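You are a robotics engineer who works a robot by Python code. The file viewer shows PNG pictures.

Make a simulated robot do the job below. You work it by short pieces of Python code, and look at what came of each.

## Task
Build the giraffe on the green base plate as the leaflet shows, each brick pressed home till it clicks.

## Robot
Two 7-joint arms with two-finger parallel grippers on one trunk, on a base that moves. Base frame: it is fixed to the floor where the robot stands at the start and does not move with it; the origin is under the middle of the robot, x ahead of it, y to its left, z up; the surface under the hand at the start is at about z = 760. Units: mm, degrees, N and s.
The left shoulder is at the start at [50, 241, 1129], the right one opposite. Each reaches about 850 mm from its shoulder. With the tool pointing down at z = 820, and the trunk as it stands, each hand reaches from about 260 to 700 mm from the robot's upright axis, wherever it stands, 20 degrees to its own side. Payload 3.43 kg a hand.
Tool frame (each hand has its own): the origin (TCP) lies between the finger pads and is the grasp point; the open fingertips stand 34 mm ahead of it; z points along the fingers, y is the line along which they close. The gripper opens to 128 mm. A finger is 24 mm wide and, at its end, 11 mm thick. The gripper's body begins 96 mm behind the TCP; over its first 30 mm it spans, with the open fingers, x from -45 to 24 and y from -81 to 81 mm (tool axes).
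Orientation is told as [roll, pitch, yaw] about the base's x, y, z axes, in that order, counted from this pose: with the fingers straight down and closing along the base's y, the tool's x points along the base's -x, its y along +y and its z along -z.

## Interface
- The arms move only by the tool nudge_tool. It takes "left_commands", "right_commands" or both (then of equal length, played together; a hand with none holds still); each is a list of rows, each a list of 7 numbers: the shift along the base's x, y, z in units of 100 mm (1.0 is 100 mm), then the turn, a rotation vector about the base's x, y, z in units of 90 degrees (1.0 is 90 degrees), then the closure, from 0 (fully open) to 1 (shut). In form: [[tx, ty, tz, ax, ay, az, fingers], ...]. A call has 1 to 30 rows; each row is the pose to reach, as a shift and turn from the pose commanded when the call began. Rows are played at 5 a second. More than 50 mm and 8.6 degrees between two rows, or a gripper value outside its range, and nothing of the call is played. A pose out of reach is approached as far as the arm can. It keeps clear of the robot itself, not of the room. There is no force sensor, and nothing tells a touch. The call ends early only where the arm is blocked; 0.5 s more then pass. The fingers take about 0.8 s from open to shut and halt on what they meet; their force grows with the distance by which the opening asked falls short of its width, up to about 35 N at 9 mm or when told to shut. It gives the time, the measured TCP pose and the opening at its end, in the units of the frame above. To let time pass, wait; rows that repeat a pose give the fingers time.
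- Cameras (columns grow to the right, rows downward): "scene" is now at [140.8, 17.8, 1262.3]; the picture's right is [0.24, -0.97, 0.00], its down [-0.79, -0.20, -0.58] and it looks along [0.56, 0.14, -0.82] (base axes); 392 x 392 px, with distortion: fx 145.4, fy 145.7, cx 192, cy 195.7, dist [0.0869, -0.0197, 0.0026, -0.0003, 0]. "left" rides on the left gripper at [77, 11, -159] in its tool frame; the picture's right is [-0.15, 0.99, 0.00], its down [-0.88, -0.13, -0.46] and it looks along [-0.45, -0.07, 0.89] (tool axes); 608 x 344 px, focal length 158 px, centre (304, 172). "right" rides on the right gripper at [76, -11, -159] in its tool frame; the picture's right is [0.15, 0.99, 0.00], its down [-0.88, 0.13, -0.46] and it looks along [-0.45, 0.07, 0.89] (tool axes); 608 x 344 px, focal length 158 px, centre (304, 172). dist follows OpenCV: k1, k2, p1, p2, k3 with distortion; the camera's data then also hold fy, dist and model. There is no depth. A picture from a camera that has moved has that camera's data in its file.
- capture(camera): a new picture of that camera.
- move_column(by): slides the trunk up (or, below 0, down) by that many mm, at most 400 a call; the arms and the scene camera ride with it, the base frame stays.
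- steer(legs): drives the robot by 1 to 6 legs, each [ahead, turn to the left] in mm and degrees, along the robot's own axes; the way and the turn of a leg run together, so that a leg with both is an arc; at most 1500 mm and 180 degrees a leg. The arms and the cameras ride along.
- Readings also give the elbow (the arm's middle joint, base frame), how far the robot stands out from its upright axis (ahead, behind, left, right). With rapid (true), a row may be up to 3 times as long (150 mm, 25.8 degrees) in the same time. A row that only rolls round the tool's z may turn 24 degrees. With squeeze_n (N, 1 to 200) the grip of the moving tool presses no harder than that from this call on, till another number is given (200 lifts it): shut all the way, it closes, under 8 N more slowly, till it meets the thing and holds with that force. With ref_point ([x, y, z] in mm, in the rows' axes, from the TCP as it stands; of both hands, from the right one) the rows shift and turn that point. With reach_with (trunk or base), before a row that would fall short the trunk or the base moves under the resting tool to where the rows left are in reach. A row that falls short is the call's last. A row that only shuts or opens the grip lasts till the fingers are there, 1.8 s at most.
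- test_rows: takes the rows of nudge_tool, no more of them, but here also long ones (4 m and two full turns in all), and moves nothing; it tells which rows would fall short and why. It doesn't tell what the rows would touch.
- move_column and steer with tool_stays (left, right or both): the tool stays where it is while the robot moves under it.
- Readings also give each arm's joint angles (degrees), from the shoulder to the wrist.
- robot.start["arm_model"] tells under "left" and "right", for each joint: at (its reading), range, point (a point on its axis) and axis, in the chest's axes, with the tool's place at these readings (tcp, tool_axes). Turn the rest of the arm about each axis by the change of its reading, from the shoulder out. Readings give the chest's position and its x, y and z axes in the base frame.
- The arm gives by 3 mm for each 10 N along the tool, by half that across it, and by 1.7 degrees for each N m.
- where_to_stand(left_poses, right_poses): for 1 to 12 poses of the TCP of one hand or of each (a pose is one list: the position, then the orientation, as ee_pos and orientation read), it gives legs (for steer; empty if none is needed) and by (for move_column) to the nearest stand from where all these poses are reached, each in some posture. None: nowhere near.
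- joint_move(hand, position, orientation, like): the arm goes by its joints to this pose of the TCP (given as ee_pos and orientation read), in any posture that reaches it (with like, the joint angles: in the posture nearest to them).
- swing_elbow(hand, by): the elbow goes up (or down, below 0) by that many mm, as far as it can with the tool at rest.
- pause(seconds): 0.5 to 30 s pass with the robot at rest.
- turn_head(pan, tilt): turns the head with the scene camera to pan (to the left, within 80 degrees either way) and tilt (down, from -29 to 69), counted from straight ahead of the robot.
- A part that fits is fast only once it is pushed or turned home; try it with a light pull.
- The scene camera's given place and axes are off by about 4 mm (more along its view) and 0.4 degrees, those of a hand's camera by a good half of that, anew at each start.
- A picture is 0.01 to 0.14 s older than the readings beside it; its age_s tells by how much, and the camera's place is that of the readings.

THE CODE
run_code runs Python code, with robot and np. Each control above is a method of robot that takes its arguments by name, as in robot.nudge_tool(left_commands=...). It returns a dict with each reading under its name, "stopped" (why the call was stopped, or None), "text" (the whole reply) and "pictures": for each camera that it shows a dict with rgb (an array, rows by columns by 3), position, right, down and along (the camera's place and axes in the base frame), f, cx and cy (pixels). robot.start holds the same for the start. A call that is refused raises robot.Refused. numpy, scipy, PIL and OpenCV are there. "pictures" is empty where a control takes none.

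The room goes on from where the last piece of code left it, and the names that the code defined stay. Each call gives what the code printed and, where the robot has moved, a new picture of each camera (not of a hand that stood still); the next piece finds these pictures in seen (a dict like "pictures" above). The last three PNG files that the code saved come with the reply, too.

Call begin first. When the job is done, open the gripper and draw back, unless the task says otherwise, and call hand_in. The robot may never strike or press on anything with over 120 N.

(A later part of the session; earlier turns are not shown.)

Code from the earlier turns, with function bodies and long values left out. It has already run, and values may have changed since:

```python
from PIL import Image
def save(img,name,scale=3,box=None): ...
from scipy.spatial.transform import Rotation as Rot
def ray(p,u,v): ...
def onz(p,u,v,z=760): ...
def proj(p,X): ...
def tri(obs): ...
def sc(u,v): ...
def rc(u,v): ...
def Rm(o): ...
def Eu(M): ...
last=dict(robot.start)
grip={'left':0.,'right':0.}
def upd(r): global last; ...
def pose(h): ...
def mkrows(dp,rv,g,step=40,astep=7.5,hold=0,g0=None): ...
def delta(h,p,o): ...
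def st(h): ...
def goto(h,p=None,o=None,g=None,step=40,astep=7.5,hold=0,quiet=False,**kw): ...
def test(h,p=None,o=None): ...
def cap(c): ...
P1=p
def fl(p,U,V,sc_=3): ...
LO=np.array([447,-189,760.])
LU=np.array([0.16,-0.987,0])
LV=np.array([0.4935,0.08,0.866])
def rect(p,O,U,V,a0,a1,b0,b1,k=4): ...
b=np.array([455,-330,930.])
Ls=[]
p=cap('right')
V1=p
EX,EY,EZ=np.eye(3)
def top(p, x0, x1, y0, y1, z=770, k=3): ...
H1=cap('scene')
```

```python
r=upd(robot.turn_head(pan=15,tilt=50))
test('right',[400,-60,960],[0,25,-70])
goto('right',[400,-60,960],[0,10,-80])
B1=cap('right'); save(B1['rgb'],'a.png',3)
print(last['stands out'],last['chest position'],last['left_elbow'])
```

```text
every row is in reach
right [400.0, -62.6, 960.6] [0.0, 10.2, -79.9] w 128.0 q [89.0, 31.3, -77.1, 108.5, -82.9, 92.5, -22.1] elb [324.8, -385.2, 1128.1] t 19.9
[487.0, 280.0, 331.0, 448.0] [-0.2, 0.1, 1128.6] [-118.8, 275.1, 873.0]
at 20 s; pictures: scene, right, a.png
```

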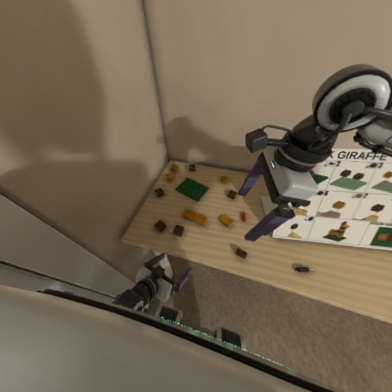

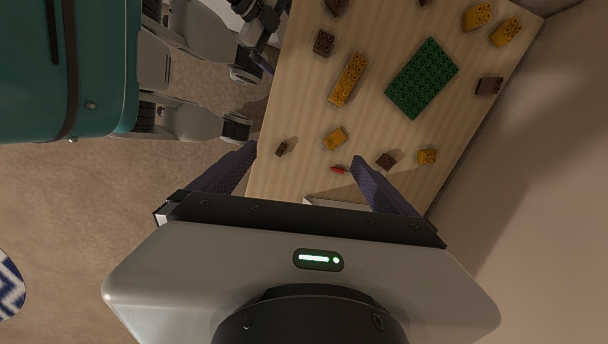

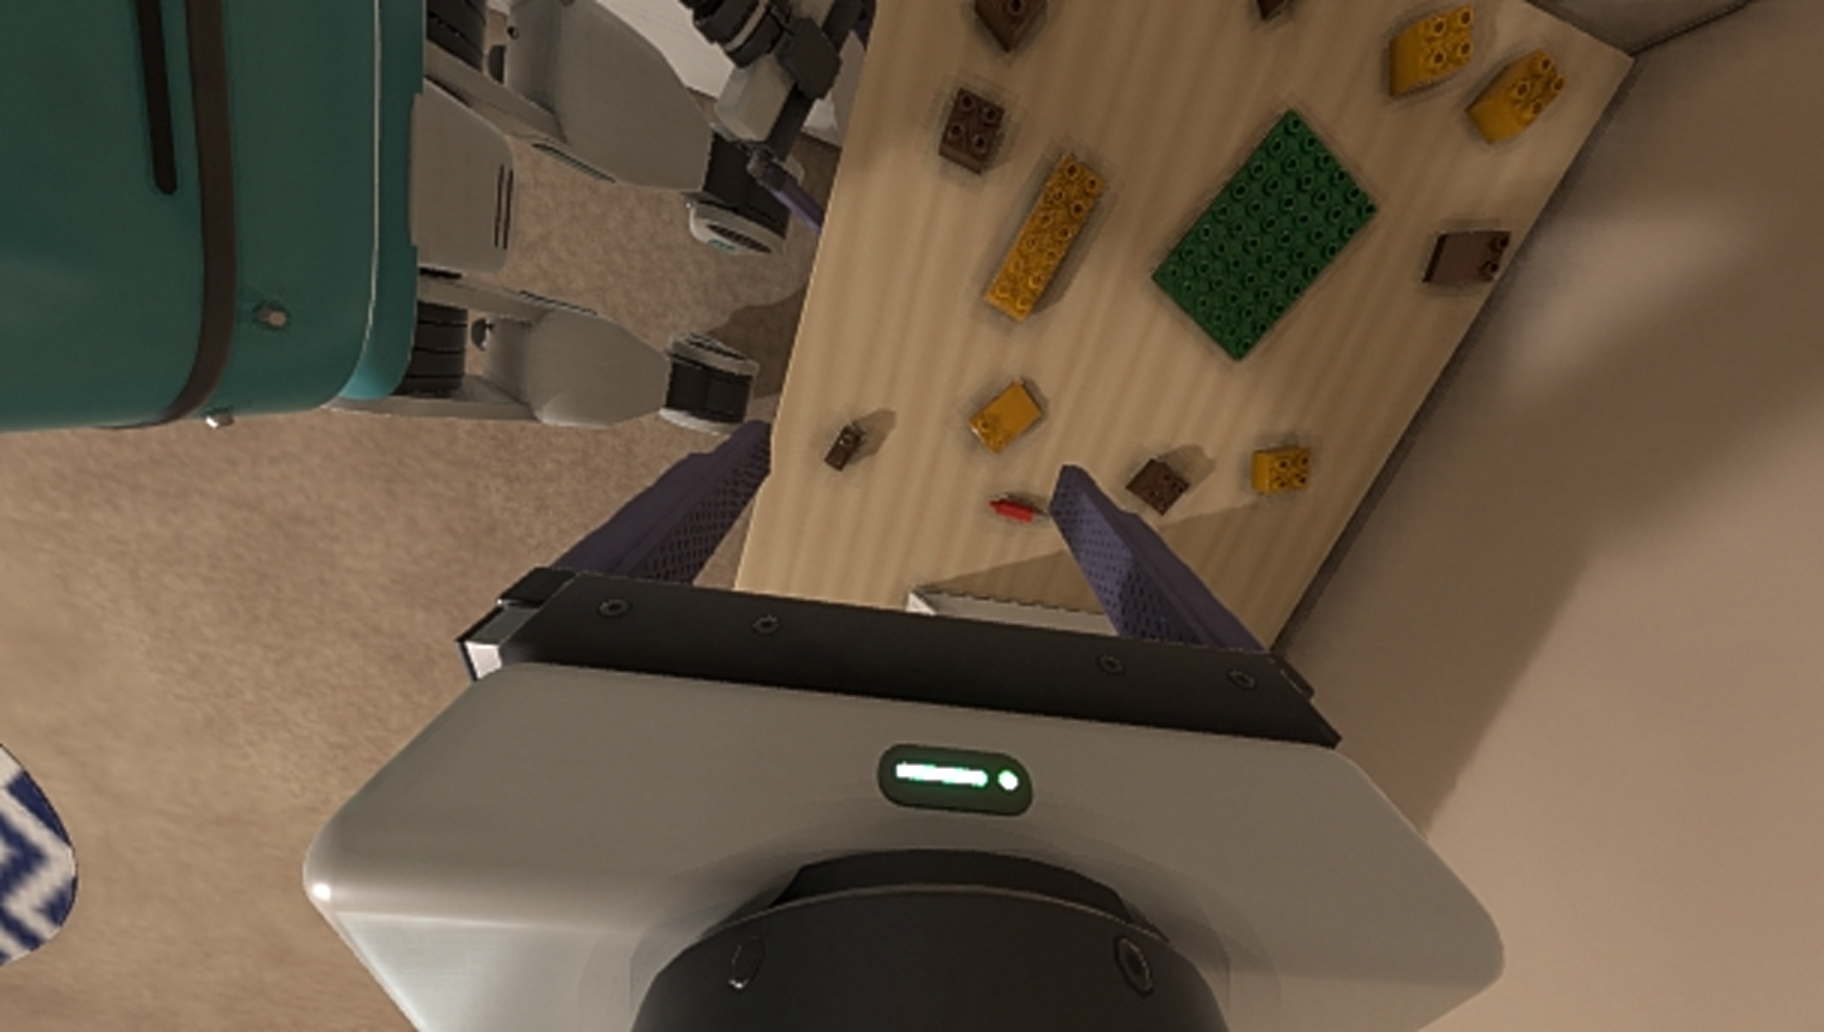

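```python
def u3(p,U,V,k=3): return (p,(U+.5)/k-.5,(V+.5)/k-.5)
for n,(U,V),z in [('rwheel front',(755,400),100),('rwheel outer',(700,432),100),('lwheel',(790,200),100),('base mid',(510,220),200),('floor wall',(800,130),0)]:
    print(n,onz(*u3(B1,U,V),z))
for z in (500,600,700,760,900): print('body',z,onz(*u3(B1,412,200),z),onz(*u3(B1,400,395),z))
for n,(U,V) in dict(b1=(973,128),long=(1046,238),head=(1007,416),horn=(845,447),b2=(1159,486),o1=(1290,469),bs=(1470,256),o2=(1536,82),o3=(1450,38)).items():
    print(n,onz(*u3(B1,U,V),779))
for (U,V) in [(1293,110),(1378,208),(1240,361),(1155,277)]: print(onz(*u3(B1,U,V),765))
for (U,V) in [(1632,60),(1530,3),(1275,650),(878,2),(736,585)]: print(onz(*u3(B1,U,V),760))
Lc=cap('left'); save(Lc['rgb'],'a.png',3)
Image.fromarray(top(B1,280,800,-150,340,779,2)).save('b.png')
```

```text
rwheel front [ 110.02 -166.91  100.  ]
rwheel outer [  14.34 -268.03  100.  ]
lwheel [ 91.01 210.85 100.  ]
base mid [-319.37    9.14  200.  ]
floor wall [ 52.3  357.02   0.  ]
body 500 [-197.89  -14.27  500.  ] [-205.79 -241.3   500.  ]
body 600 [-106.04  -15.02  600.  ] [-112.69 -206.06  600.  ]
body 700 [-14.19 -15.77 700.  ] [ -19.58 -170.83  700.  ]
body 760 [ 40.92 -16.22 760.  ] [  36.28 -149.69  760.  ]
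body 900 [169.52 -17.27 900.  ] [ 166.62 -100.36  900.  ]
b1 [380.23 133.64 779.  ]
long [447.3  92.2 779. ]
head [465.24 -23.61 779.  ]
horn [359.09 -82.01 779.  ]
b2 [596.73 -36.33 779.  ]
o1 [687.75   7.13 779.  ]
bs [727.82 175.14 779.  ]
o2 [705.11 269.98 779.  ]
o3 [639.3  270.45 779.  ]
[574.34 216.39 765.  ]
[660.74 186.91 765.  ]
[619.73  68.02 765.  ]
[533.02  98.81 765.  ]
[775.51 316.17 760.  ]
[690.94 317.79 760.  ]
[ 781.31 -142.94  760.  ]
[302.36 183.58 760.  ]
[ 302.47 -226.2   760.  ]
at 20 s; pictures: a.png, b.png
```

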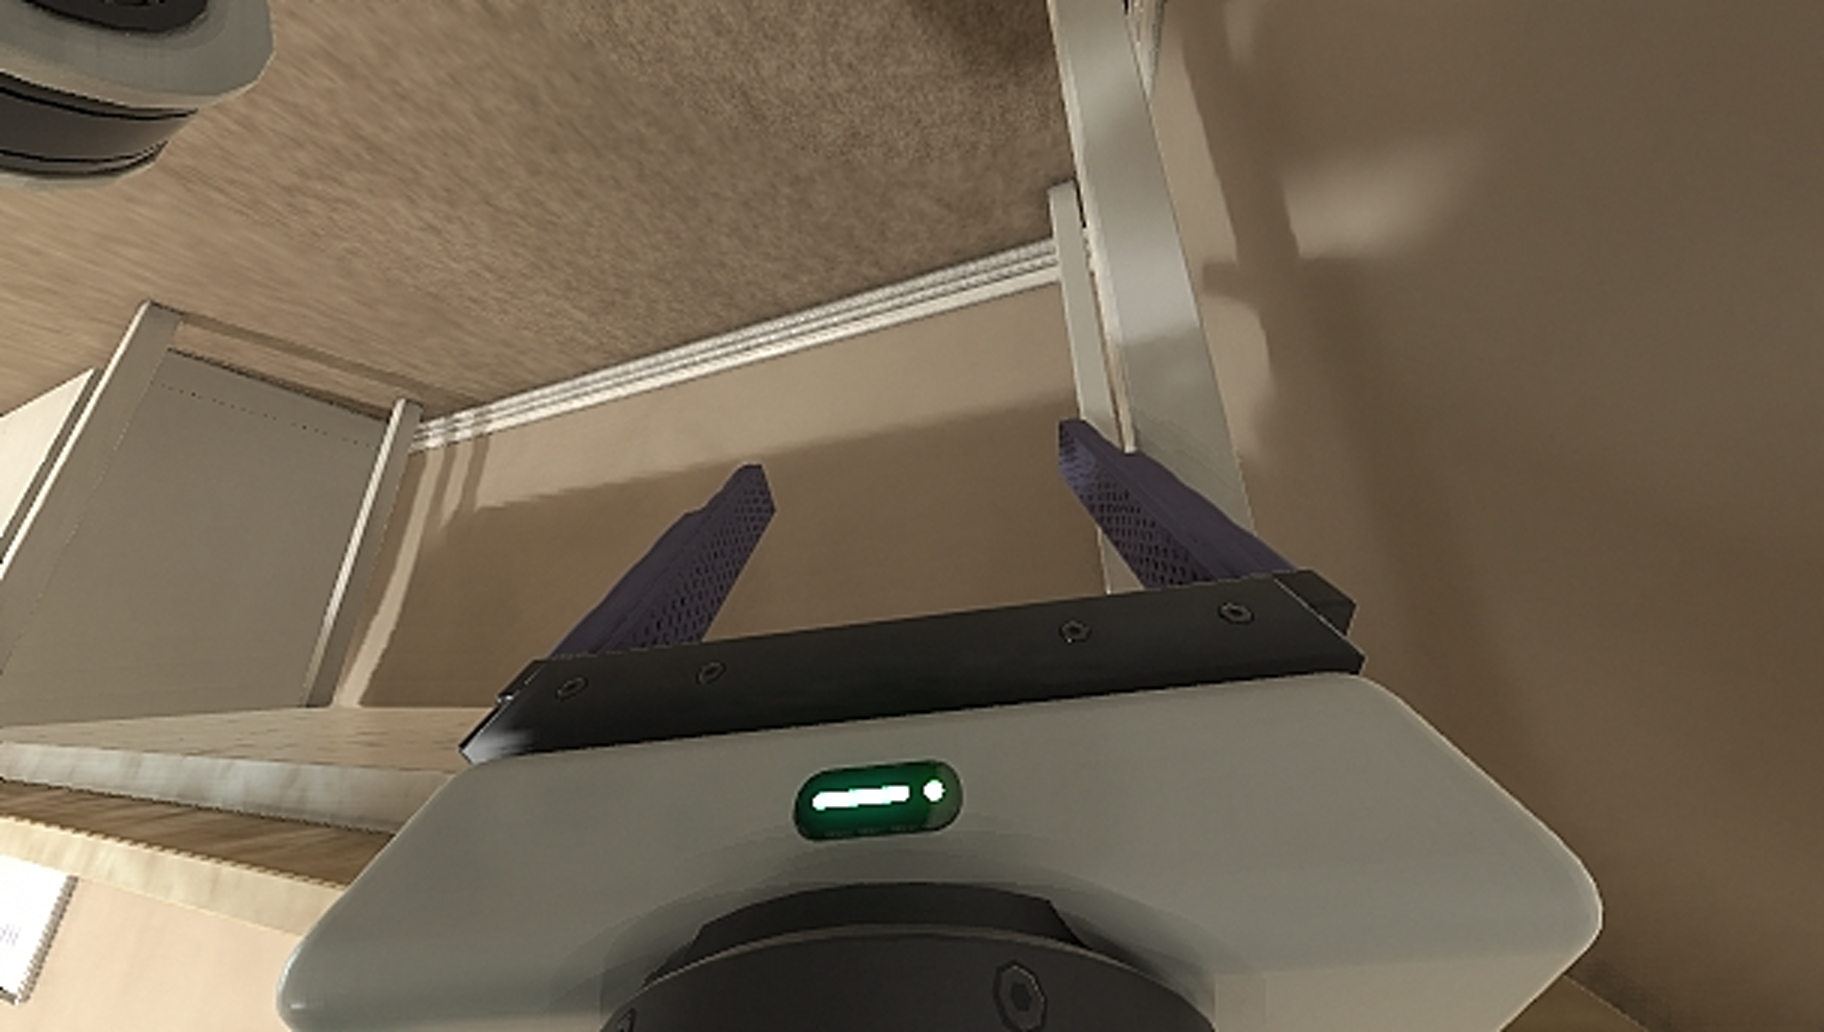

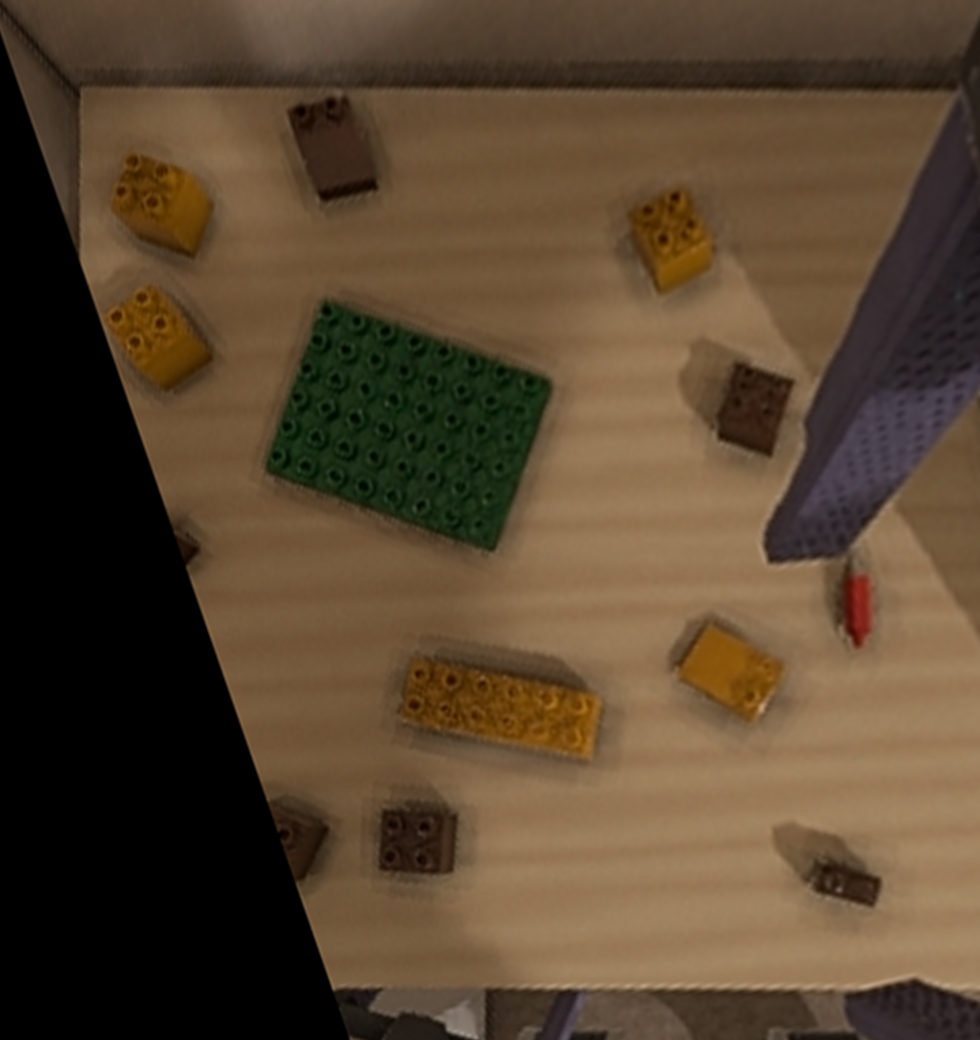

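```python
def v4(U,V): return (V1,230+(U+.5)/4-.5,(V+.5)/4-.5)
print('r knee inner front',tri([v4(228,157),u3(B1,757,372)]))
print('r knee outer front',tri([v4(115,128),u3(B1,750,420)]))
print('l knee inner front',tri([v4(402,188),u3(B1,785,245)]))
print('r knee',tri([v4(228,157),u3(Lc,272,60)]))
for U,V in [(1060,185),(1075,182),(150,302),(405,400),(1055,240)]: print('floor',onz(*u3(Lc,U,V),0))
def onx(p,u,v,x):
    o,d=ray(p,u,v); return o+d*(x-o[0])/d[0]
def ony(p,u,v,y):
    o,d=ray(p,u,v); return o+d*(y-o[1])/d[1]
for U,V in [(0,818),(350,888),(0,880),(290,935)]: print('desk edge',onx(*u3(Lc,U,V),302))
for x in (310,330,350,380):
    print(x,[onx(*u3(Lc,U,V),x) for U,V in [(0,745),(450,772),(0,782),(400,833)]])
for x in (320,340,360): print('leg',x,[onx(*u3(Lc,U,V),x) for U,V in [(1050,0),(1125,0),(1135,430),(1245,500)]])
```

```text
r knee inner front (array([169.4 , -86.74, 344.28]), [array([-0.5, -0.6]), array([ 0.4, -0.4])])
r knee outer front (array([ 229.82, -123.91,  589.42]), [array([1.7, 4.5]), array([-2.9,  0.4])])
l knee inner front (array([204.81,  73.99, 492.04]), [array([0.5, 1. ]), array([-0.8,  0.4])])
r knee (array([183.92, -77.49, 399.62]), [array([0.1, 0.3]), array([-1.1, -0.5])])
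floor [697.09 252.76   0.  ]
floor [700.03 272.97   0.  ]
floor [  352.27 -1263.38     0.  ]
floor [  698.29 -1268.88     0.  ]
floor [790.15 240.35   0.  ]
desk edge [ 302.   -577.78  733.58]
desk edge [ 302.   -121.84  732.3 ]
desk edge [ 302.   -524.39  767.86]
desk edge [ 302.   -157.88  754.28]
310 [array([ 310.  , -697.19,  687.57]), array([310.  , -85.28, 685.16]), array([ 310.  , -655.19,  714.54]), array([ 310.  , -111.37,  712.17])]
330 [array([ 330.  , -807.94,  693.11]), array([ 330.  , -121.05,  690.42]), array([ 330.  , -760.8 ,  723.39]), array([ 330.  , -150.34,  720.74])]
350 [array([ 350.  , -918.7 ,  698.66]), array([ 350.  , -156.82,  695.67]), array([ 350.  , -866.41,  732.24]), array([ 350.  , -189.31,  729.3 ])]
380 [array([  380.  , -1084.84,   706.98]), array([ 380.  , -210.48,  703.55]), array([  380.  , -1024.82,   745.52]), array([ 380.  , -247.76,  742.14])]
leg 320 [array([320.  , 230.37, 316.52]), array([320.  , 262.76, 340.09]), array([320.  , 232.99, 563.86]), array([320.  , 261.05, 594.65])]
leg 340 [array([340.  , 233.12, 278.9 ]), array([340.  , 269.24, 305.2 ]), array([340.  , 236.04, 554.8 ]), array([340.  , 267.33, 589.15])]
leg 360 [array([360.  , 235.87, 241.28]), array([360.  , 275.73, 270.3 ]), array([360.  , 239.08, 545.74]), array([360.  , 273.62, 583.64])]
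at 20 s; pictures: none, as the robot has not moved
```

```python
test('left',[170,130,610],[-6,-45,-40])
test('left',[150,170,590],[-6,-45,-30])
test('left',[120,200,560],[-6,-35,-30])
AM=robot.start['arm_model']
def fk(h,q,rd=None):
    rd=rd or last
    m=AM[h]; T=np.eye(4); pts=[]
    for i in range(7):
        a=np.array(m['axis'][i]);c=np.array(m['point'][i])
        pts.append((T@np.r_[c,1])[:3])
        Rr=Rot.from_rotvec(a/np.linalg.norm(a)*np.radians(q[i]-m['at'][i])).as_matrix()
        Ti=np.eye(4);Ti[:3,:3]=Rr;Ti[:3,3]=c-Rr@c; T=T@Ti
    pts.append((T@np.r_[m['tcp'],1])[:3])
    C=np.array(rd['chest axes']).T
    return np.array(pts)@C.T+rd['chest position'], C@T[:3,:3]@np.array(m['tool_axes']).T
print(fk('right',last['right_joint angles'])[0], last['right_ee_pos'])
# gripper body corners
S3=seen['scene']; save(S3['rgb'],'a.png',6,(220,60,392,250))
```

```text
left hand would fall short: row 3, 4, 5 (row 3: the arm would meet the robot's body; short by 17.0 mm and 4.0 degrees; no clear posture reaches the last pose from here; it does with the base -100.0 mm ahead and 0.0 to the left; with reach_with the robot looks for a place from which the rows are in reach)
left hand would fall short: row 2, 3, 4 (row 2: the arm would meet the robot's body; short by 12.0 mm and 2.0 degrees; no clear posture reaches the last pose from here; it does with the base -100.0 mm ahead and 0.0 to the left; with reach_with the robot looks for a place from which the rows are in reach)
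left hand would fall short: row 3, 4, 5 (row 3: the arm would meet the robot's body; short by 43.0 mm and 5.0 degrees; no clear posture reaches the last pose from here; it does with the base -100.0 mm ahead and 0.0 to the left and the trunk moved by -150.0; with reach_with the robot looks for a place from which the rows are in reach)
[[  49.8  -176.7  1128.58]
 [  49.8  -241.1  1128.58]
 [ 129.3  -289.38 1127.15]
 [ 324.89 -385.4  1128.22]
 [ 364.72 -298.37 1149.3 ]
 [ 408.11 -103.65 1191.69]
 [ 406.38  -93.98 1137.57]
 [ 400.75  -62.21  959.47]] [400.0, -62.6, 960.6]
at 20 s; pictures: scene, a.png
```

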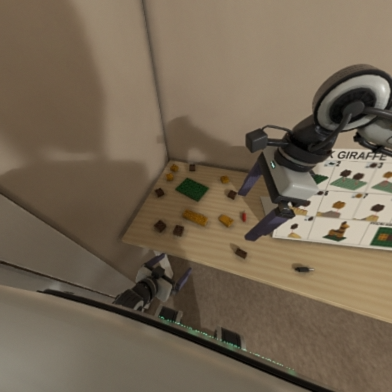

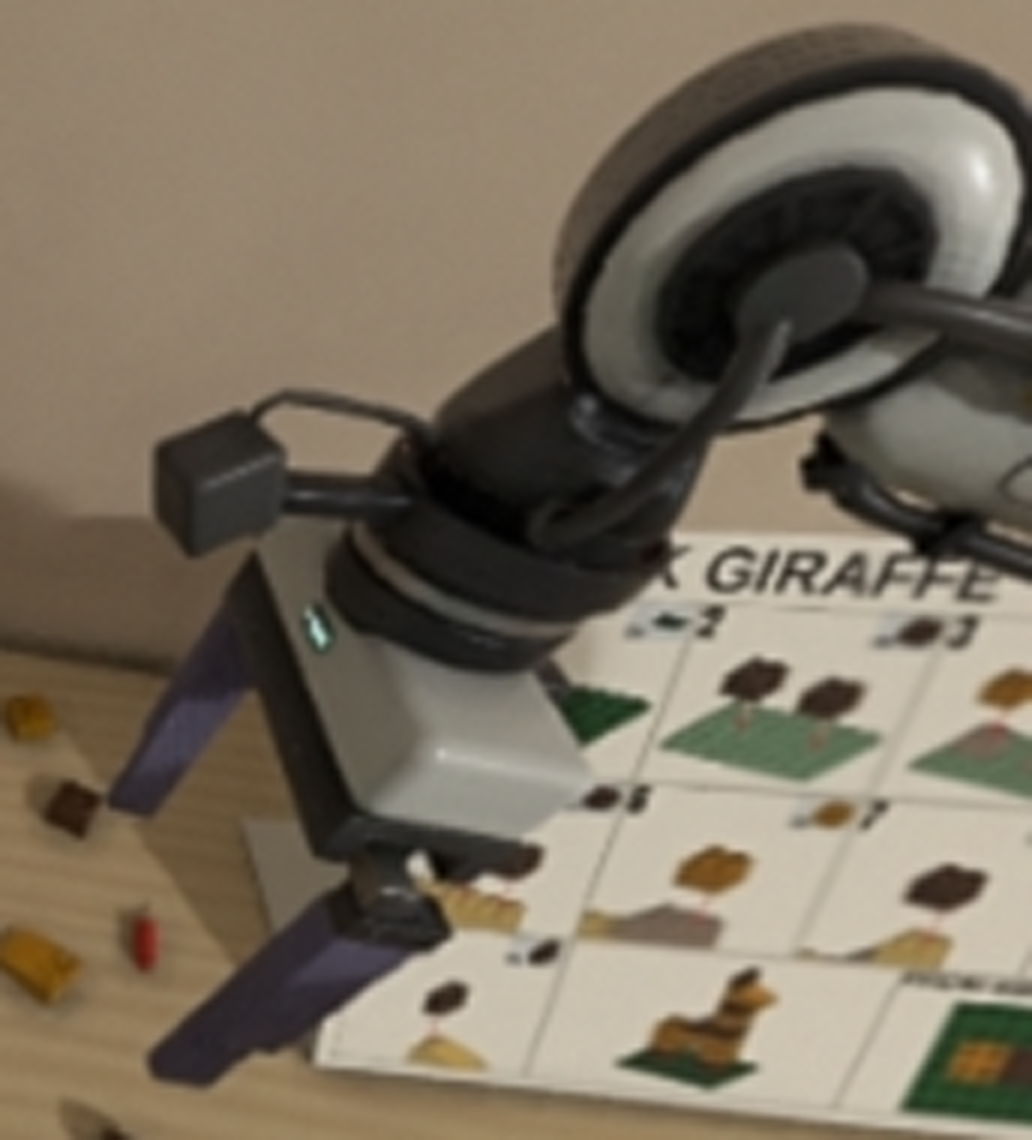

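```python
def test2(h,p,o):
    dp,rv=delta(h,p,o)
    r=robot.test_rows(**{h+'_commands':mkrows(dp,rv,grip[h])})
    print(p,o,r['text'][:260]); return r
grip['left']=1.
for p_,o_ in [([240,150,640],[-6,-45,-25]),([220,120,660],[0,-60,-40]),([200,100,700],[0,-70,-45]),([200,60,680],[0,-80,-50]),([180,200,680],[0,-60,-10]),([170,180,720],[0,-70,-20]),([60,260,520],[0,-20,0]),([150,240,620],[0,-50,0])]:
    r=test2('left',p_,o_)
print(r.keys())
```

```text
[240, 150, 640] [-6, -45, -25] every row is in reach
[220, 120, 660] [0, -60, -40] left hand would fall short: row 3, 4 (row 3: the arm would meet the robot's body; short by 16.0 mm and 4.0 degrees; no clear posture reaches the last pose from here; it does with the base -100.0 mm ahead and 0.0 to the left; it does with the tool turned by [-1
[200, 100, 700] [0, -70, -45] left hand would fall short: row 3, 4, 5, 6 (row 3: the arm would meet the robot's body; short by 3.0 mm and 1.0 degrees; no clear posture reaches the last pose from here; it does with the base -100.0 mm ahead and 0.0 to the left; with reach_with the robot look
[200, 60, 680] [0, -80, -50] left hand would fall short: row 3, 4, 5, 6, 7 (row 3: the arm would meet the robot's body; short by 23.0 mm and 7.0 degrees; no clear posture reaches the last pose from here; it does with the base -100.0 mm ahead and 0.0 to the left; with reach_with the robot 
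[180, 200, 680] [0, -60, -10] left hand would fall short: row 1, 2, 3, 4, 5 (row 1: the arm would meet the robot's body; short by 7.0 mm and 1.0 degrees; no clear posture reaches the last pose from here; it does with the base -100.0 mm ahead and 0.0 to the left; with reach_with the robot l
[170, 180, 720] [0, -70, -20] left hand would fall short: row 3, 4, 5 (row 3: the arm would meet the robot's body; short by 39.0 mm and 5.0 degrees; no clear posture reaches the last pose from here; it does with the base -100.0 mm ahead and 0.0 to the left; with reach_with the robot looks 
[60, 260, 520] [0, -20, 0] left hand would fall short: row 3, 4, 5, 6, 7 (row 3: the arm would meet the robot's body; short by 23.0 mm and 2.0 degrees; no clear posture reaches the last pose from here; it does with the base -200.0 mm ahead and 0.0 to the left; with reach_with the robot 
[150, 240, 620] [0, -50, 0] left hand would fall short: row 1, 2, 3, 4, 5 (row 1: the arm would meet the robot's body; short by 6.0 mm and 1.0 degrees; no clear posture reaches the last pose from here; it does with the base -100.0 mm ahead and 0.0 to the left; with reach_with the robot l
dict_keys(['stopped', 'text', 'left hand would fall short', 'pictures'])
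at 20 s; pictures: scene
```

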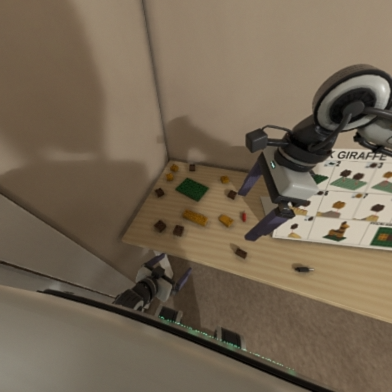

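```python
def vline(obs):
    A=[];b=[]
    for p,u,v in obs:
        o,d=ray(p,u,v); n=np.array([-d[1],d[0]]);n/=np.linalg.norm(n);A.append(n);b.append(n@o[:2])
    x=np.linalg.lstsq(np.array(A),np.array(b),rcond=None)[0]; return x,np.array(A)@x-b
print('corner',vline([u3(B1,1700,17),u3(H1,1100,440),u3(H1,980,578),fl(P1,445,250),fl(P1,500,430)]))
print('frame',vline([u3(H1,645,220),u3(H1,625,500),v4(1300,158),v4(900,240)]))
print('frame2',vline([u3(H1,500,220),u3(H1,525,500),v4(1100,15),v4(800,150)]))
goto('right',[380,-120,900],[0,25,-70])
B2=cap('right'); save(B2['rgb'],'a.png',3)
```

```text
corner (array([793.41, 329.76]), array([-8.9 , -0.41,  4.48,  4.99,  0.34]))
frame (array([228.52, 333.29]), array([-1.74,  1.72,  0.71, -0.67]))
frame2 (array([154.1 , 335.15]), array([ 1.  , -1.02, -0.57,  0.58]))
right [383.6, -118.9, 900.9] [0.3, 24.8, -70.1] w 128.0 q [74.3, 49.9, -73.8, 113.7, -79.5, 80.8, -48.2] elb [256.3, -467.6, 1076.4] t 20.9
at 21 s; pictures: scene, right, a.png
```

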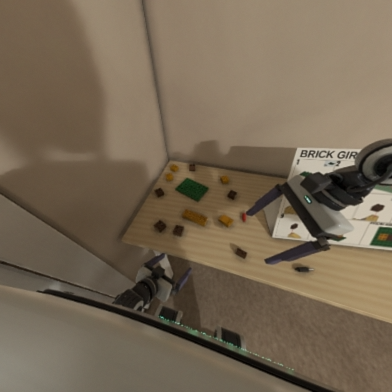

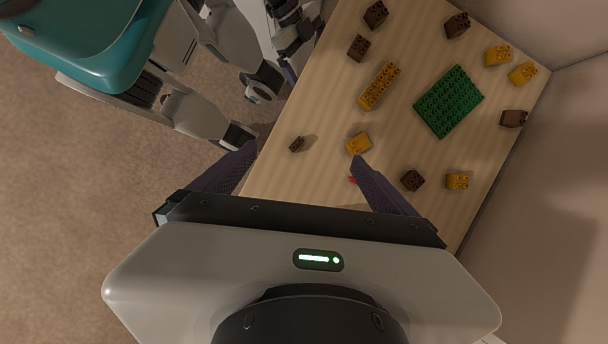

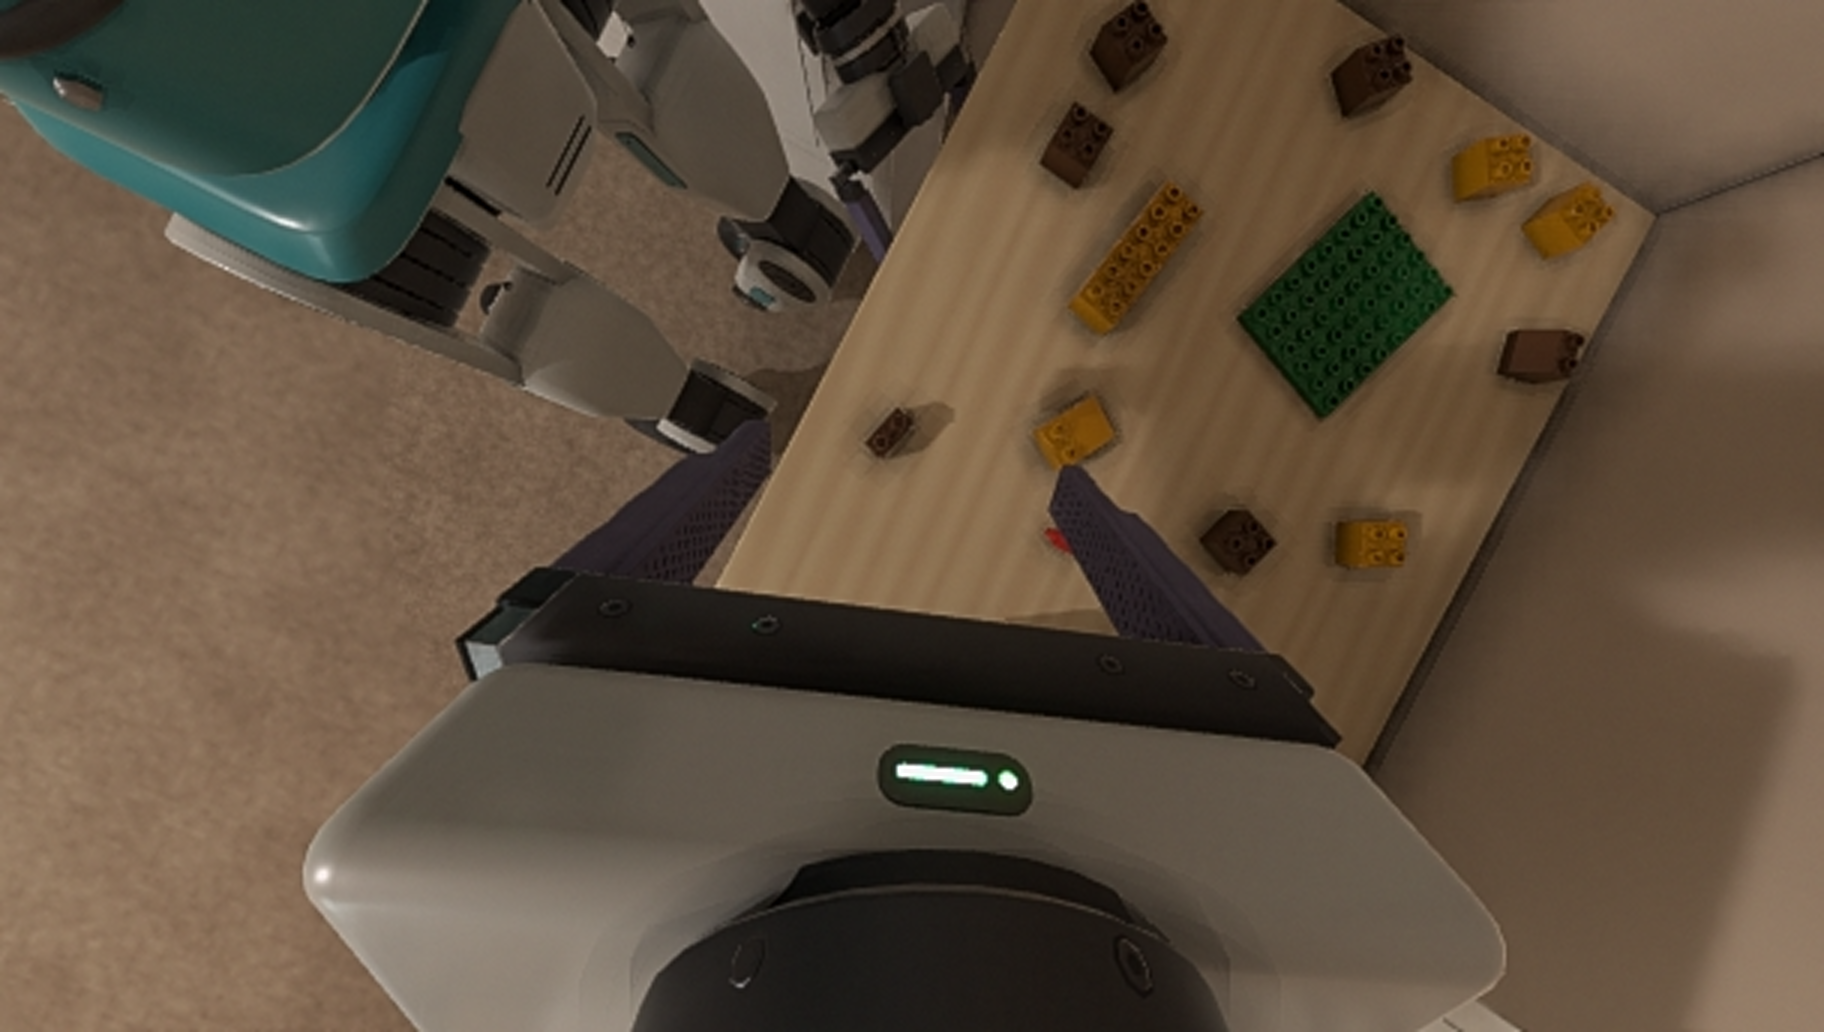

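```python
print('knob',tri([u3(B1,272,315),u3(B2,80,92)]))
print('notch',tri([u3(B1,412,243),u3(B2,462,130)]))
print('corner',tri([u3(B1,385,398),u3(B2,345,283)]))
print('corner2',tri([u3(B1,350,385),u3(B2,262,175)]))
print('hip',tri([u3(B1,500,265),u3(B2,535,220)]))
print('hip out',tri([u3(B1,330,408),u3(B2,167,237)]))
print('knee',tri([u3(B1,665,355),u3(B2,692,368)]))
goto('right',[330,-300,950],[0,25,-70])
B3=cap('right'); save(B3['rgb'],'a.png',3)
```

```text
knob (array([  46.47, -109.78,  860.14]), [array([-14.9,   6.4]), array([28.7,  1.8])])
notch (array([ 51.24, -41.75, 768.4 ]), [array([1. , 0.1]), array([-1.1, -0.5])])
corner (array([  29.38, -154.05,  763.77]), [array([-0.1, -0. ]), array([0.2, 0.1])])
corner2 (array([ 106.31, -117.64,  867.76]), [array([-4.3,  0.8]), array([6.8, 1.6])])
hip (array([ -1.6 , -44.96, 632.07]), [array([-0.8, -0.1]), array([0.8, 0.3])])
hip out (array([  55.91, -154.05,  837.92]), [array([-9.3,  3.7]), array([17. ,  0.6])])
knee (array([107.81, -89.32, 509.97]), [array([1.5, 0.4]), array([-1.5, -0.7])])
right [325.9, -300.6, 945.9] [-0.3, 25.1, -69.9] w 128.0 q [72.1, 83.1, -64.8, 118.0, -64.0, 91.0, -73.7] elb [105.6, -546.1, 1121.9] t 22.3
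at 22 s; pictures: scene, right, a.png
```

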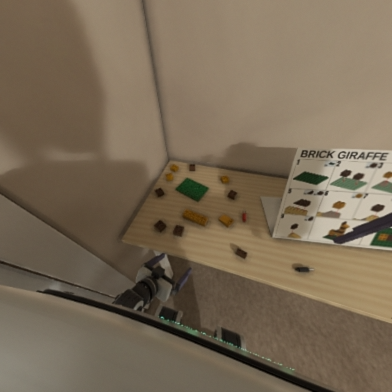

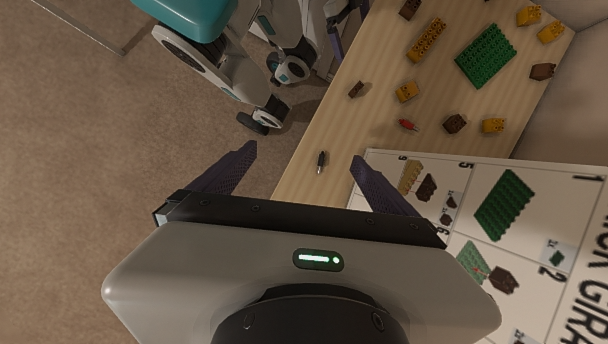

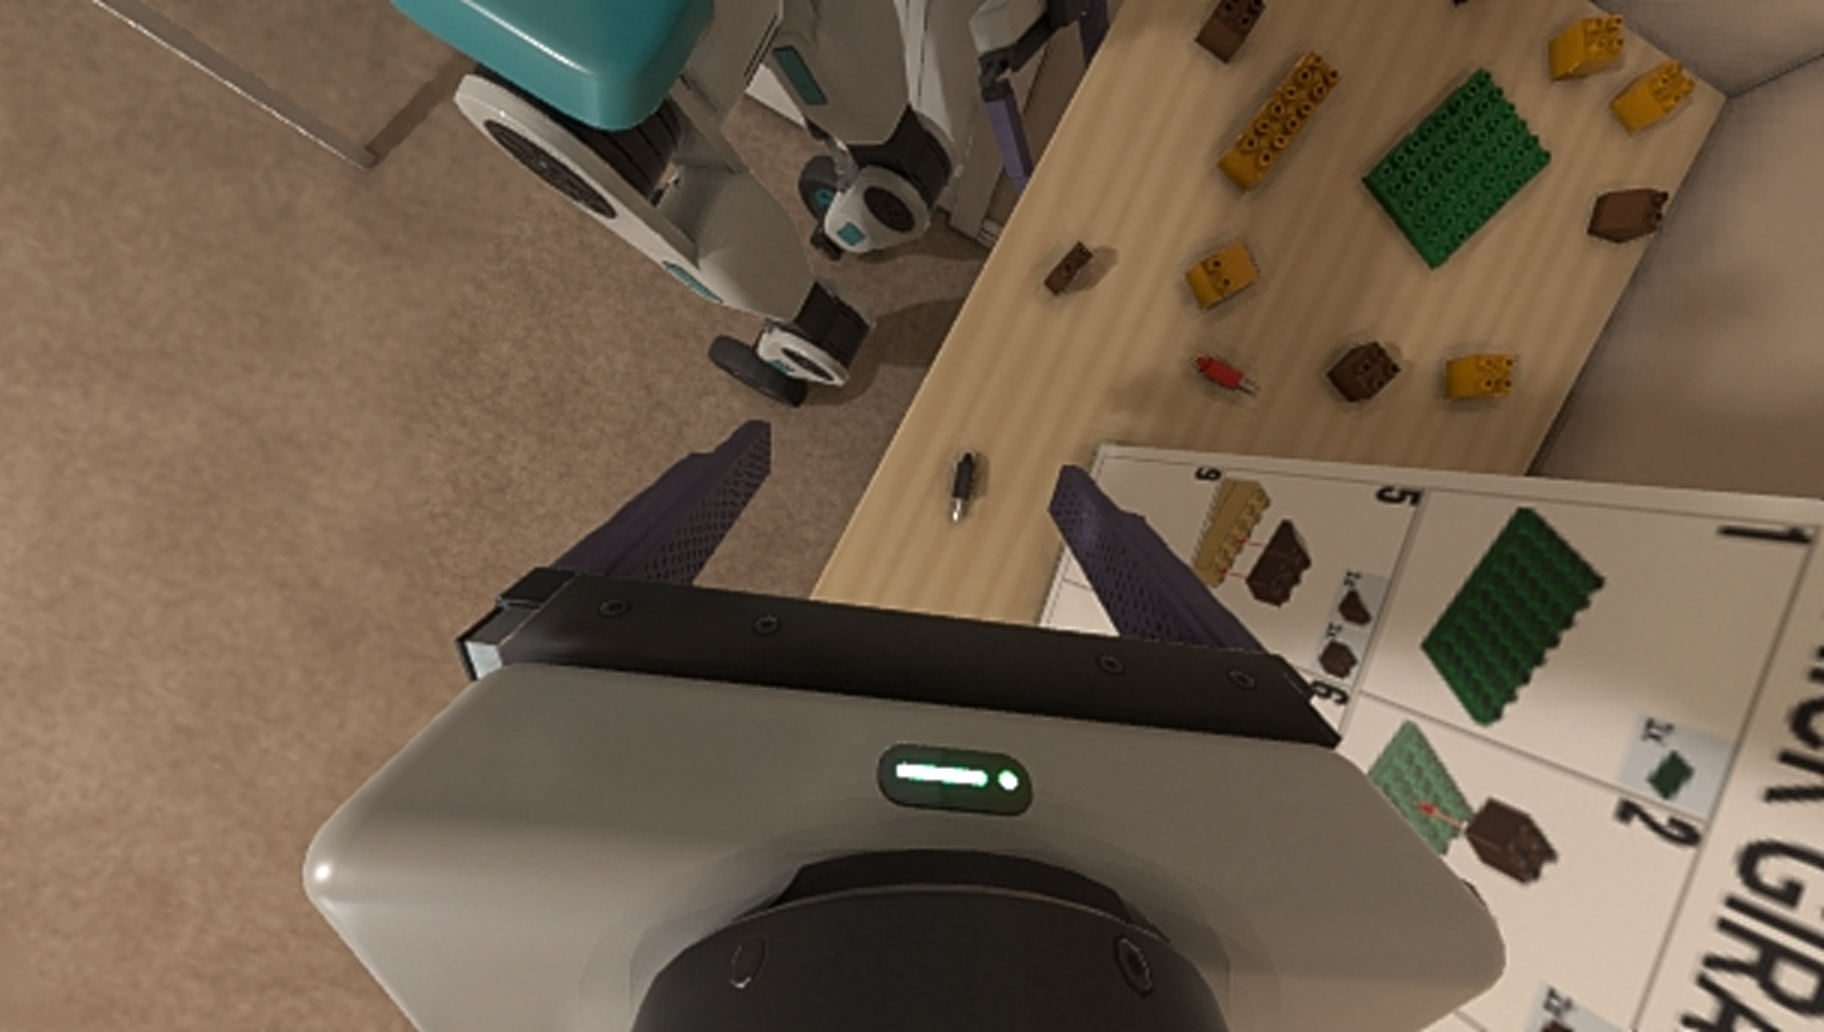

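```python
print('chair foot',onz(*u3(B3,368,163),0)); 
for z in (200,400): print(onz(*u3(B3,100,0),z))
print('wheel',onz(*u3(B3,712,350),80),onz(*u3(B3,800,400),80))
for p_,o_ in [([290,70,600],[-6,-45,-35]),([290,30,620],[-6,-45,-45]),([270,60,620],[-6,-45,-40]),([280,20,640],[-6,-50,-55])]:
    r=test2('left',p_,o_)
print(fk('left',last['left_joint angles'])[0])
```

```text
chair foot [-1016.42  -180.67     0.  ]
[-1271.4   -173.09   200.  ]
[-928.13 -201.11  400.  ]
wheel [-158.45 -194.35   80.  ] [  52.41 -199.82   80.  ]
[290, 70, 600] [-6, -45, -35] every row is in reach
[290, 30, 620] [-6, -45, -45] every row is in reach
[270, 60, 620] [-6, -45, -40] every row is in reach
[280, 20, 640] [-6, -50, -55] every row is in reach
[[  49.98  177.   1128.55]
 [  49.98  241.41 1128.54]
 [  -5.77  253.4  1055.05]
 [-120.76  276.88  871.49]
 [ -40.55  253.97  819.91]
 [ 144.25  202.98  750.19]
 [ 181.76  190.86  711.81]
 [ 305.19  151.01  585.65]]
at 22 s; pictures: scene
```

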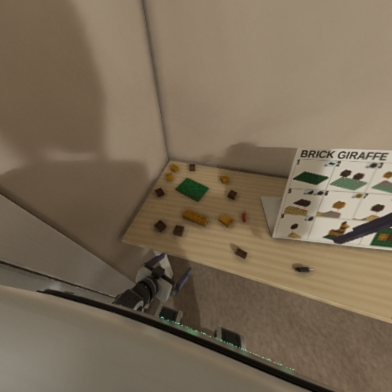

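```python
print('pouf',[onz(*u3(B1,75,860),z) for z in (0,400)],[onz(*u3(B1,0,750),z) for z in (0,400)])
goto('right',[380,-150,990],[0,0,-40])
def base(): print('base',last['robot x, y, heading'],'out',last['stands out'],'chest',last['chest position'],'col',last['trunk travel left (down, up)'])
upd(robot.steer(legs=[[0,9]])); base()
upd(robot.steer(legs=[[-300,0]])); base(); st('left'); st('right')
```

```text
pouf [array([-1546.81, -2133.08,     0.  ]), array([ -864.73, -1385.33,   400.  ])] [array([-1671.98, -1745.83,     0.  ]), array([ -945.63, -1135.05,   400.  ])]
right [382.6, -150.0, 994.9] [-0.3, 0.0, -40.2] w 128.0 q [96.5, 40.7, -77.7, 115.4, -78.1, 103.0, -63.4] elb [297.1, -427.8, 1160.4] t 24.0
base [0.5, 1.9, 8.7] out [445.0, 280.0, 331.0, 493.0] chest [1.1, 0.5, 1128.5] col [-300.0, 101.0]
base [-281.0, -46.3, 9.0] out [444.0, 280.0, 331.0, 493.0] chest [-286.3, -44.4, 1129.0] col [-300.0, 101.0]
left [-8.1, 151.9, 586.3] [-6.3, -45.6, 0.0] w 128.1 q [-37.2, 7.5, -13.0, 107.9, 1.9, -24.5, 0.9] elb [-447.6, 209.3, 874.2] t 27.5
right [114.6, -132.8, 994.9] [-0.1, 0.1, -31.2] w 128.0 q [96.4, 40.9, -77.5, 115.4, -78.1, 102.9, -63.4] elb [72.7, -420.3, 1160.1] t 27.5
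at 28 s; pictures: scene, right, left
```

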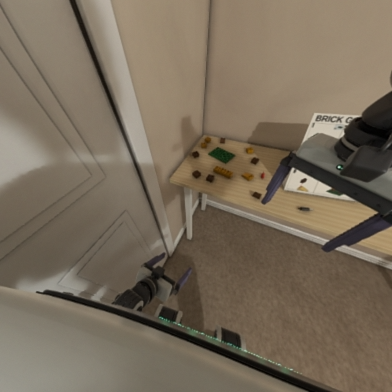

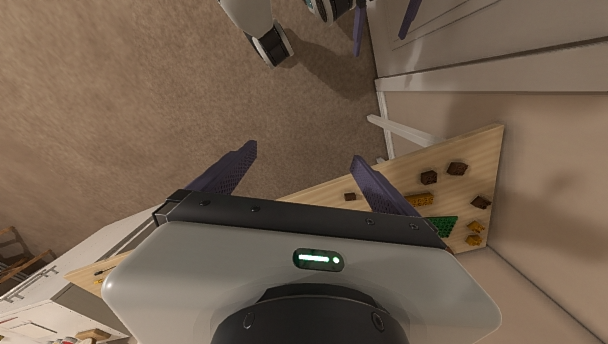

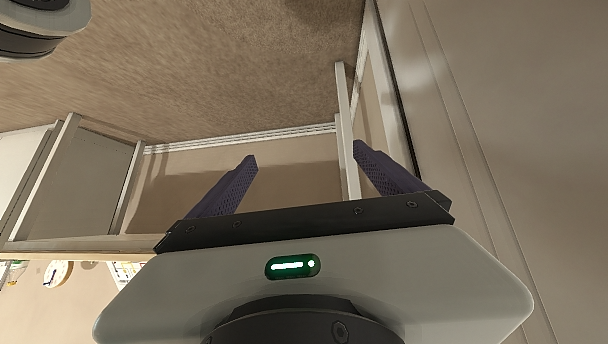

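```python
upd(robot.steer(legs=[[0,-56],[215,0],[0,82]])); base(); st('left'); st('right')
def relp(p):
    x,y,h=last['robot x, y, heading']; M=Rot.from_euler('z',h,degrees=True).as_matrix()
    return M@np.array(p,float)+[x,y,0]
hd=last['robot x, y, heading'][2]
for p_,o_ in [([200,280,480],[0,-25,hd]),([100,300,400],[0,-10,hd]),([0,300,340],[0,0,hd]),([0,290,340],[0,0,hd-90]),([0,290,340],[0,0,hd+90])]:
    r=test2('left',relp(p_),o_)
```

```text
base [-150.2, -200.6, 30.5] out [444.0, 280.0, 331.0, 493.0] chest [-150.9, -201.8, 1129.2] col [-300.0, 101.0]
left [34.6, 85.4, 586.2] [-6.2, -45.4, 21.6] w 128.1 q [-37.2, 7.5, -13.0, 107.9, 1.9, -24.5, 0.9] elb [-395.4, -22.4, 873.1] t 35.1
right [255.3, -135.3, 995.2] [-0.2, 0.1, -9.4] w 128.0 q [96.3, 40.9, -77.5, 115.4, -78.1, 102.9, -63.4] elb [322.4, -420.2, 1161.4] t 35.1
[-119.98  142.16  480.  ] [0, -25, 30.5] left hand would fall short: row 4, 5 (row 4: the arm would meet the robot's body; short by 38.0 mm and 5.0 degrees; no clear posture reaches the last pose from here; it does with the base -100.0 mm ahead and 0.0 to the left; it does with the tool turned by [6.
[-216.3   108.64  400.  ] [0, -10, 30.5] left hand would fall short: row 3, 4, 5, 6, 7, 8 (row 3: the arm would meet the robot's body; short by 22.0 mm and 3.0 degrees; no clear posture reaches the last pose from here; it does with the base -100.0 mm ahead and 0.0 to the left; it does with the tool t
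[-302.46   57.89  340.  ] [0, 0, 30.5] left hand would fall short: row 2, 3, 4, 5, 6, 7, 8, 9, 10, 11 (row 2: the arm would meet the robot's body; short by 40.0 mm and 5.0 degrees; no clear posture reaches the last pose from here; it does with the base 200.0 mm ahead and 0.0 to the left and the tru
[-297.39   49.27  340.  ] [0, 0, -59.5] left hand would fall short: row 3, 4, 5, 6, 7, 8, 9, 10, 11, 12 (row 3: the arm would meet the robot's body; short by 38.0 mm and 8.0 degrees; another posture of the arm reaches the last pose; with reach_with the robot looks for a place from which the rows are
[-297.39   49.27  340.  ] [0, 0, 120.5] left hand would fall short: row 1, 2, 3, 4, 5, 6, 7, 8, 9, 10, 11, 12, 13, 14, 15 (row 1: the arm would meet the robot's body; short by 8.0 mm and 2.0 degrees; no clear posture reaches the last pose from here; it does with the base 200.0 mm ahead and 0.0 to th
at 35 s; pictures: scene, right, left
```

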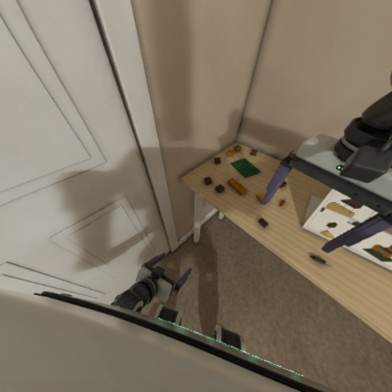

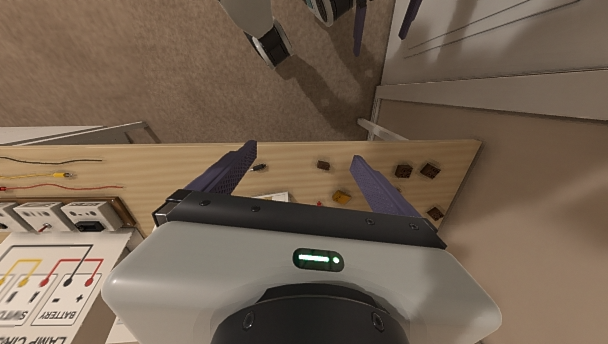

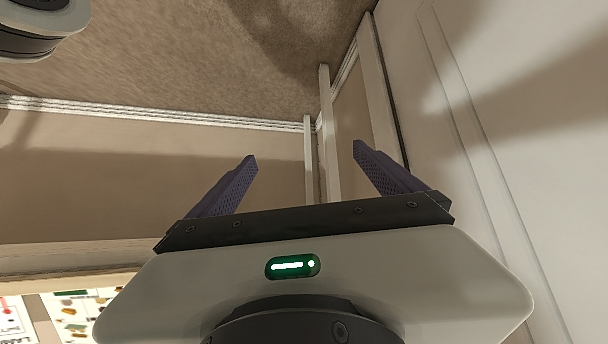

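```python
def pathrows(h,wps,g=None,step=40,astep=7.5):
    p0,M0=pose(h); pp,Mp=p0,M0; rows=[]
    g=grip[h] if g is None else g
    for p_,o_ in wps:
        p_=np.array(p_,float); M=np.array(o_) if np.shape(o_)==(3,3) else Rm(o_)
        rv=Rot.from_matrix(M@Mp.T).as_rotvec()
        n=int(max(1,np.ceil(np.linalg.norm(p_-pp)/step),np.ceil(np.degrees(np.linalg.norm(rv))/astep)))
        for i in range(1,n+1):
            Mi=Rot.from_rotvec(rv*i/n).as_matrix()@Mp
            rows.append([float(x) for x in list((pp+(p_-pp)*i/n-p0)/100)+list(np.degrees(Rot.from_matrix(Mi@M0.T).as_rotvec())/90)+[g]])
        pp,Mp=p_,M
    return rows
for end in [([0,400,400],[0,0,hd]),([-100,380,400],[0,15,hd]),([-200,350,420],[0,25,hd]),([-100,340,400],[0,15,hd]),([-250,300,450],[0,30,hd])]:
    rows=pathrows('left',[(relp([280,380,560]),[0,-40,hd]),(relp([80,420,440]),[0,-10,hd]),(relp(end[0]),end[1])])
    print(end,len(rows),robot.test_rows(left_commands=rows)['text'][:300])
```

```text
([0, 400, 400], [0, 0, 30.5]) 15 every row is in reach
([-100, 380, 400], [0, 15, 30.5]) 17 every row is in reach
([-200, 350, 420], [0, 25, 30.5]) 20 every row is in reach
([-100, 340, 400], [0, 15, 30.5]) 18 left hand would fall short: row 18 (row 18: the arm would meet the robot's body; short by 32.0 mm and 4.0 degrees; no clear posture reaches the last pose from here; it does with the base 100.0 mm ahead and 0.0 to the left; with reach_with the robot looks for a place from which the rows are in reach)
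([-250, 300, 450], [0, 30, 30.5]) 21 every row is in reach
at 35 s; pictures: scene
```

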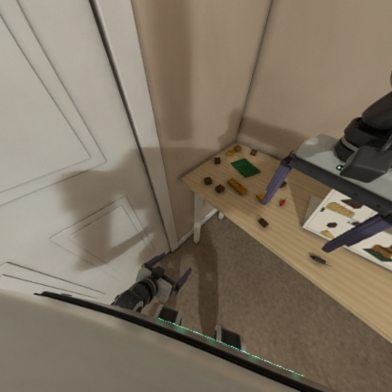

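```python
wps=[(relp([260,290,570]),[0,-42,hd]),(relp([180,360,520]),[0,-30,hd]),(relp([60,410,440]),[0,-10,hd]),(relp([-230,320,440]),[0,28,hd])]
print([w[0] for w in wps])
rows=pathrows('left',wps)
t=robot.test_rows(left_commands=rows)['text'];print(len(rows),t)
if t.startswith('every'):
    upd(robot.nudge_tool(left_commands=rows)); st('left'); base()
    print(fk('left',last['left_joint angles'])[0])
```

```text
[array([-73.36, 181.23, 570.  ]), array([-177.82,  200.94,  520.  ]), array([-306.59,  183.12,  440.  ]), array([-510.79,  -41.61,  440.  ])]
19 every row is in reach
left [-510.1, -42.5, 439.0] [-0.1, 28.0, 30.4] w 0.1 q [-53.5, 22.5, -16.9, 72.4, 17.7, -42.1, 11.8] elb [-480.7, 13.3, 939.6] t 39.3
base [-150.2, -200.6, 30.5] out [444.0, 280.0, 418.0, 493.0] chest [-150.9, -201.7, 1129.2] col [-300.0, 101.0]
[[-198.38  -24.31 1129.2 ]
 [-231.34   31.02 1129.2 ]
 [-308.88   26.3  1078.05]
 [-478.84   15.45  942.15]
 [-471.96   14.26  844.32]
 [-416.55   13.99  648.  ]
 [-438.69    0.82  599.38]
 [-511.39  -42.43  439.44]]
at 39 s; pictures: scene, left
```

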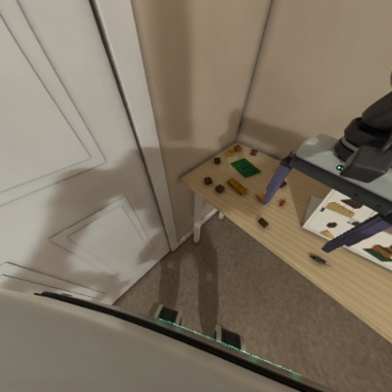

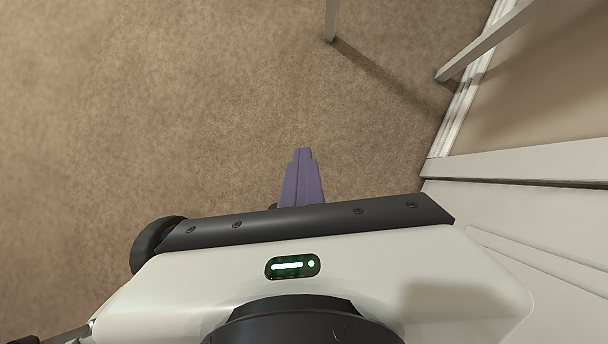

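```python
upd(robot.move_column(by=50)); base()
upd(robot.steer(legs=[[0,3],[300,0]])); base(); st('right')
upd(robot.turn_head(pan=-10,tilt=50))
for p_,o_ in [([597,143,800],[0,0,-110]),([597,143,800],[0,0,70]),([597,143,980],[0,0,-110]),([597,143,980],[0,0,70]),([380,134,800],[0,0,0]),([465,-24,800],[0,0,60]),([360,-82,800],[0,0,0]),([728,175,800],[0,0,0]),([688,7,800],[0,0,20])]:
    r=test2('right',p_,o_)
```

```text
base [-150.2, -200.6, 30.5] out [444.0, 280.0, 415.0, 493.0] chest [-149.6, -200.6, 1177.7] col [-350.0, 51.0]
base [95.7, -37.4, 33.6] out [445.0, 280.0, 415.0, 493.0] chest [92.7, -38.8, 1179.0] col [-350.0, 51.0]
right [494.2, 48.9, 1044.4] [-0.3, 0.1, -6.2] w 128.0 q [96.2, 40.9, -77.3, 115.4, -78.1, 103.0, -63.4] elb [579.4, -231.2, 1207.0] t 43.2
[597, 143, 800] [0, 0, -110] every row is in reach
[597, 143, 800] [0, 0, 70] every row is in reach
[597, 143, 980] [0, 0, -110] every row is in reach
[597, 143, 980] [0, 0, 70] every row is in reach
[380, 134, 800] [0, 0, 0] every row is in reach
[465, -24, 800] [0, 0, 60] every row is in reach
[360, -82, 800] [0, 0, 0] right hand would fall short: row 6, 7, 8 (row 6: joint 4 at its end (1 is at the shoulder); short by 10.0 mm and 0.0 degrees; no clear posture reaches the last pose from here; it does with the base -100.0 mm ahead and 0.0 to the left; it does with the tool tur
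[728, 175, 800] [0, 0, 0] right hand would fall short: row 10 (row 10: the arm is stretched; short by 6.0 mm and 0.0 degrees; the last pose is in reach with the trunk moved by -50.0 mm; with reach_with the robot looks for a place from which the rows are in reach)
[688, 7, 800] [0, 0, 20] every row is in reach
at 45 s; pictures: scene, right, left
```

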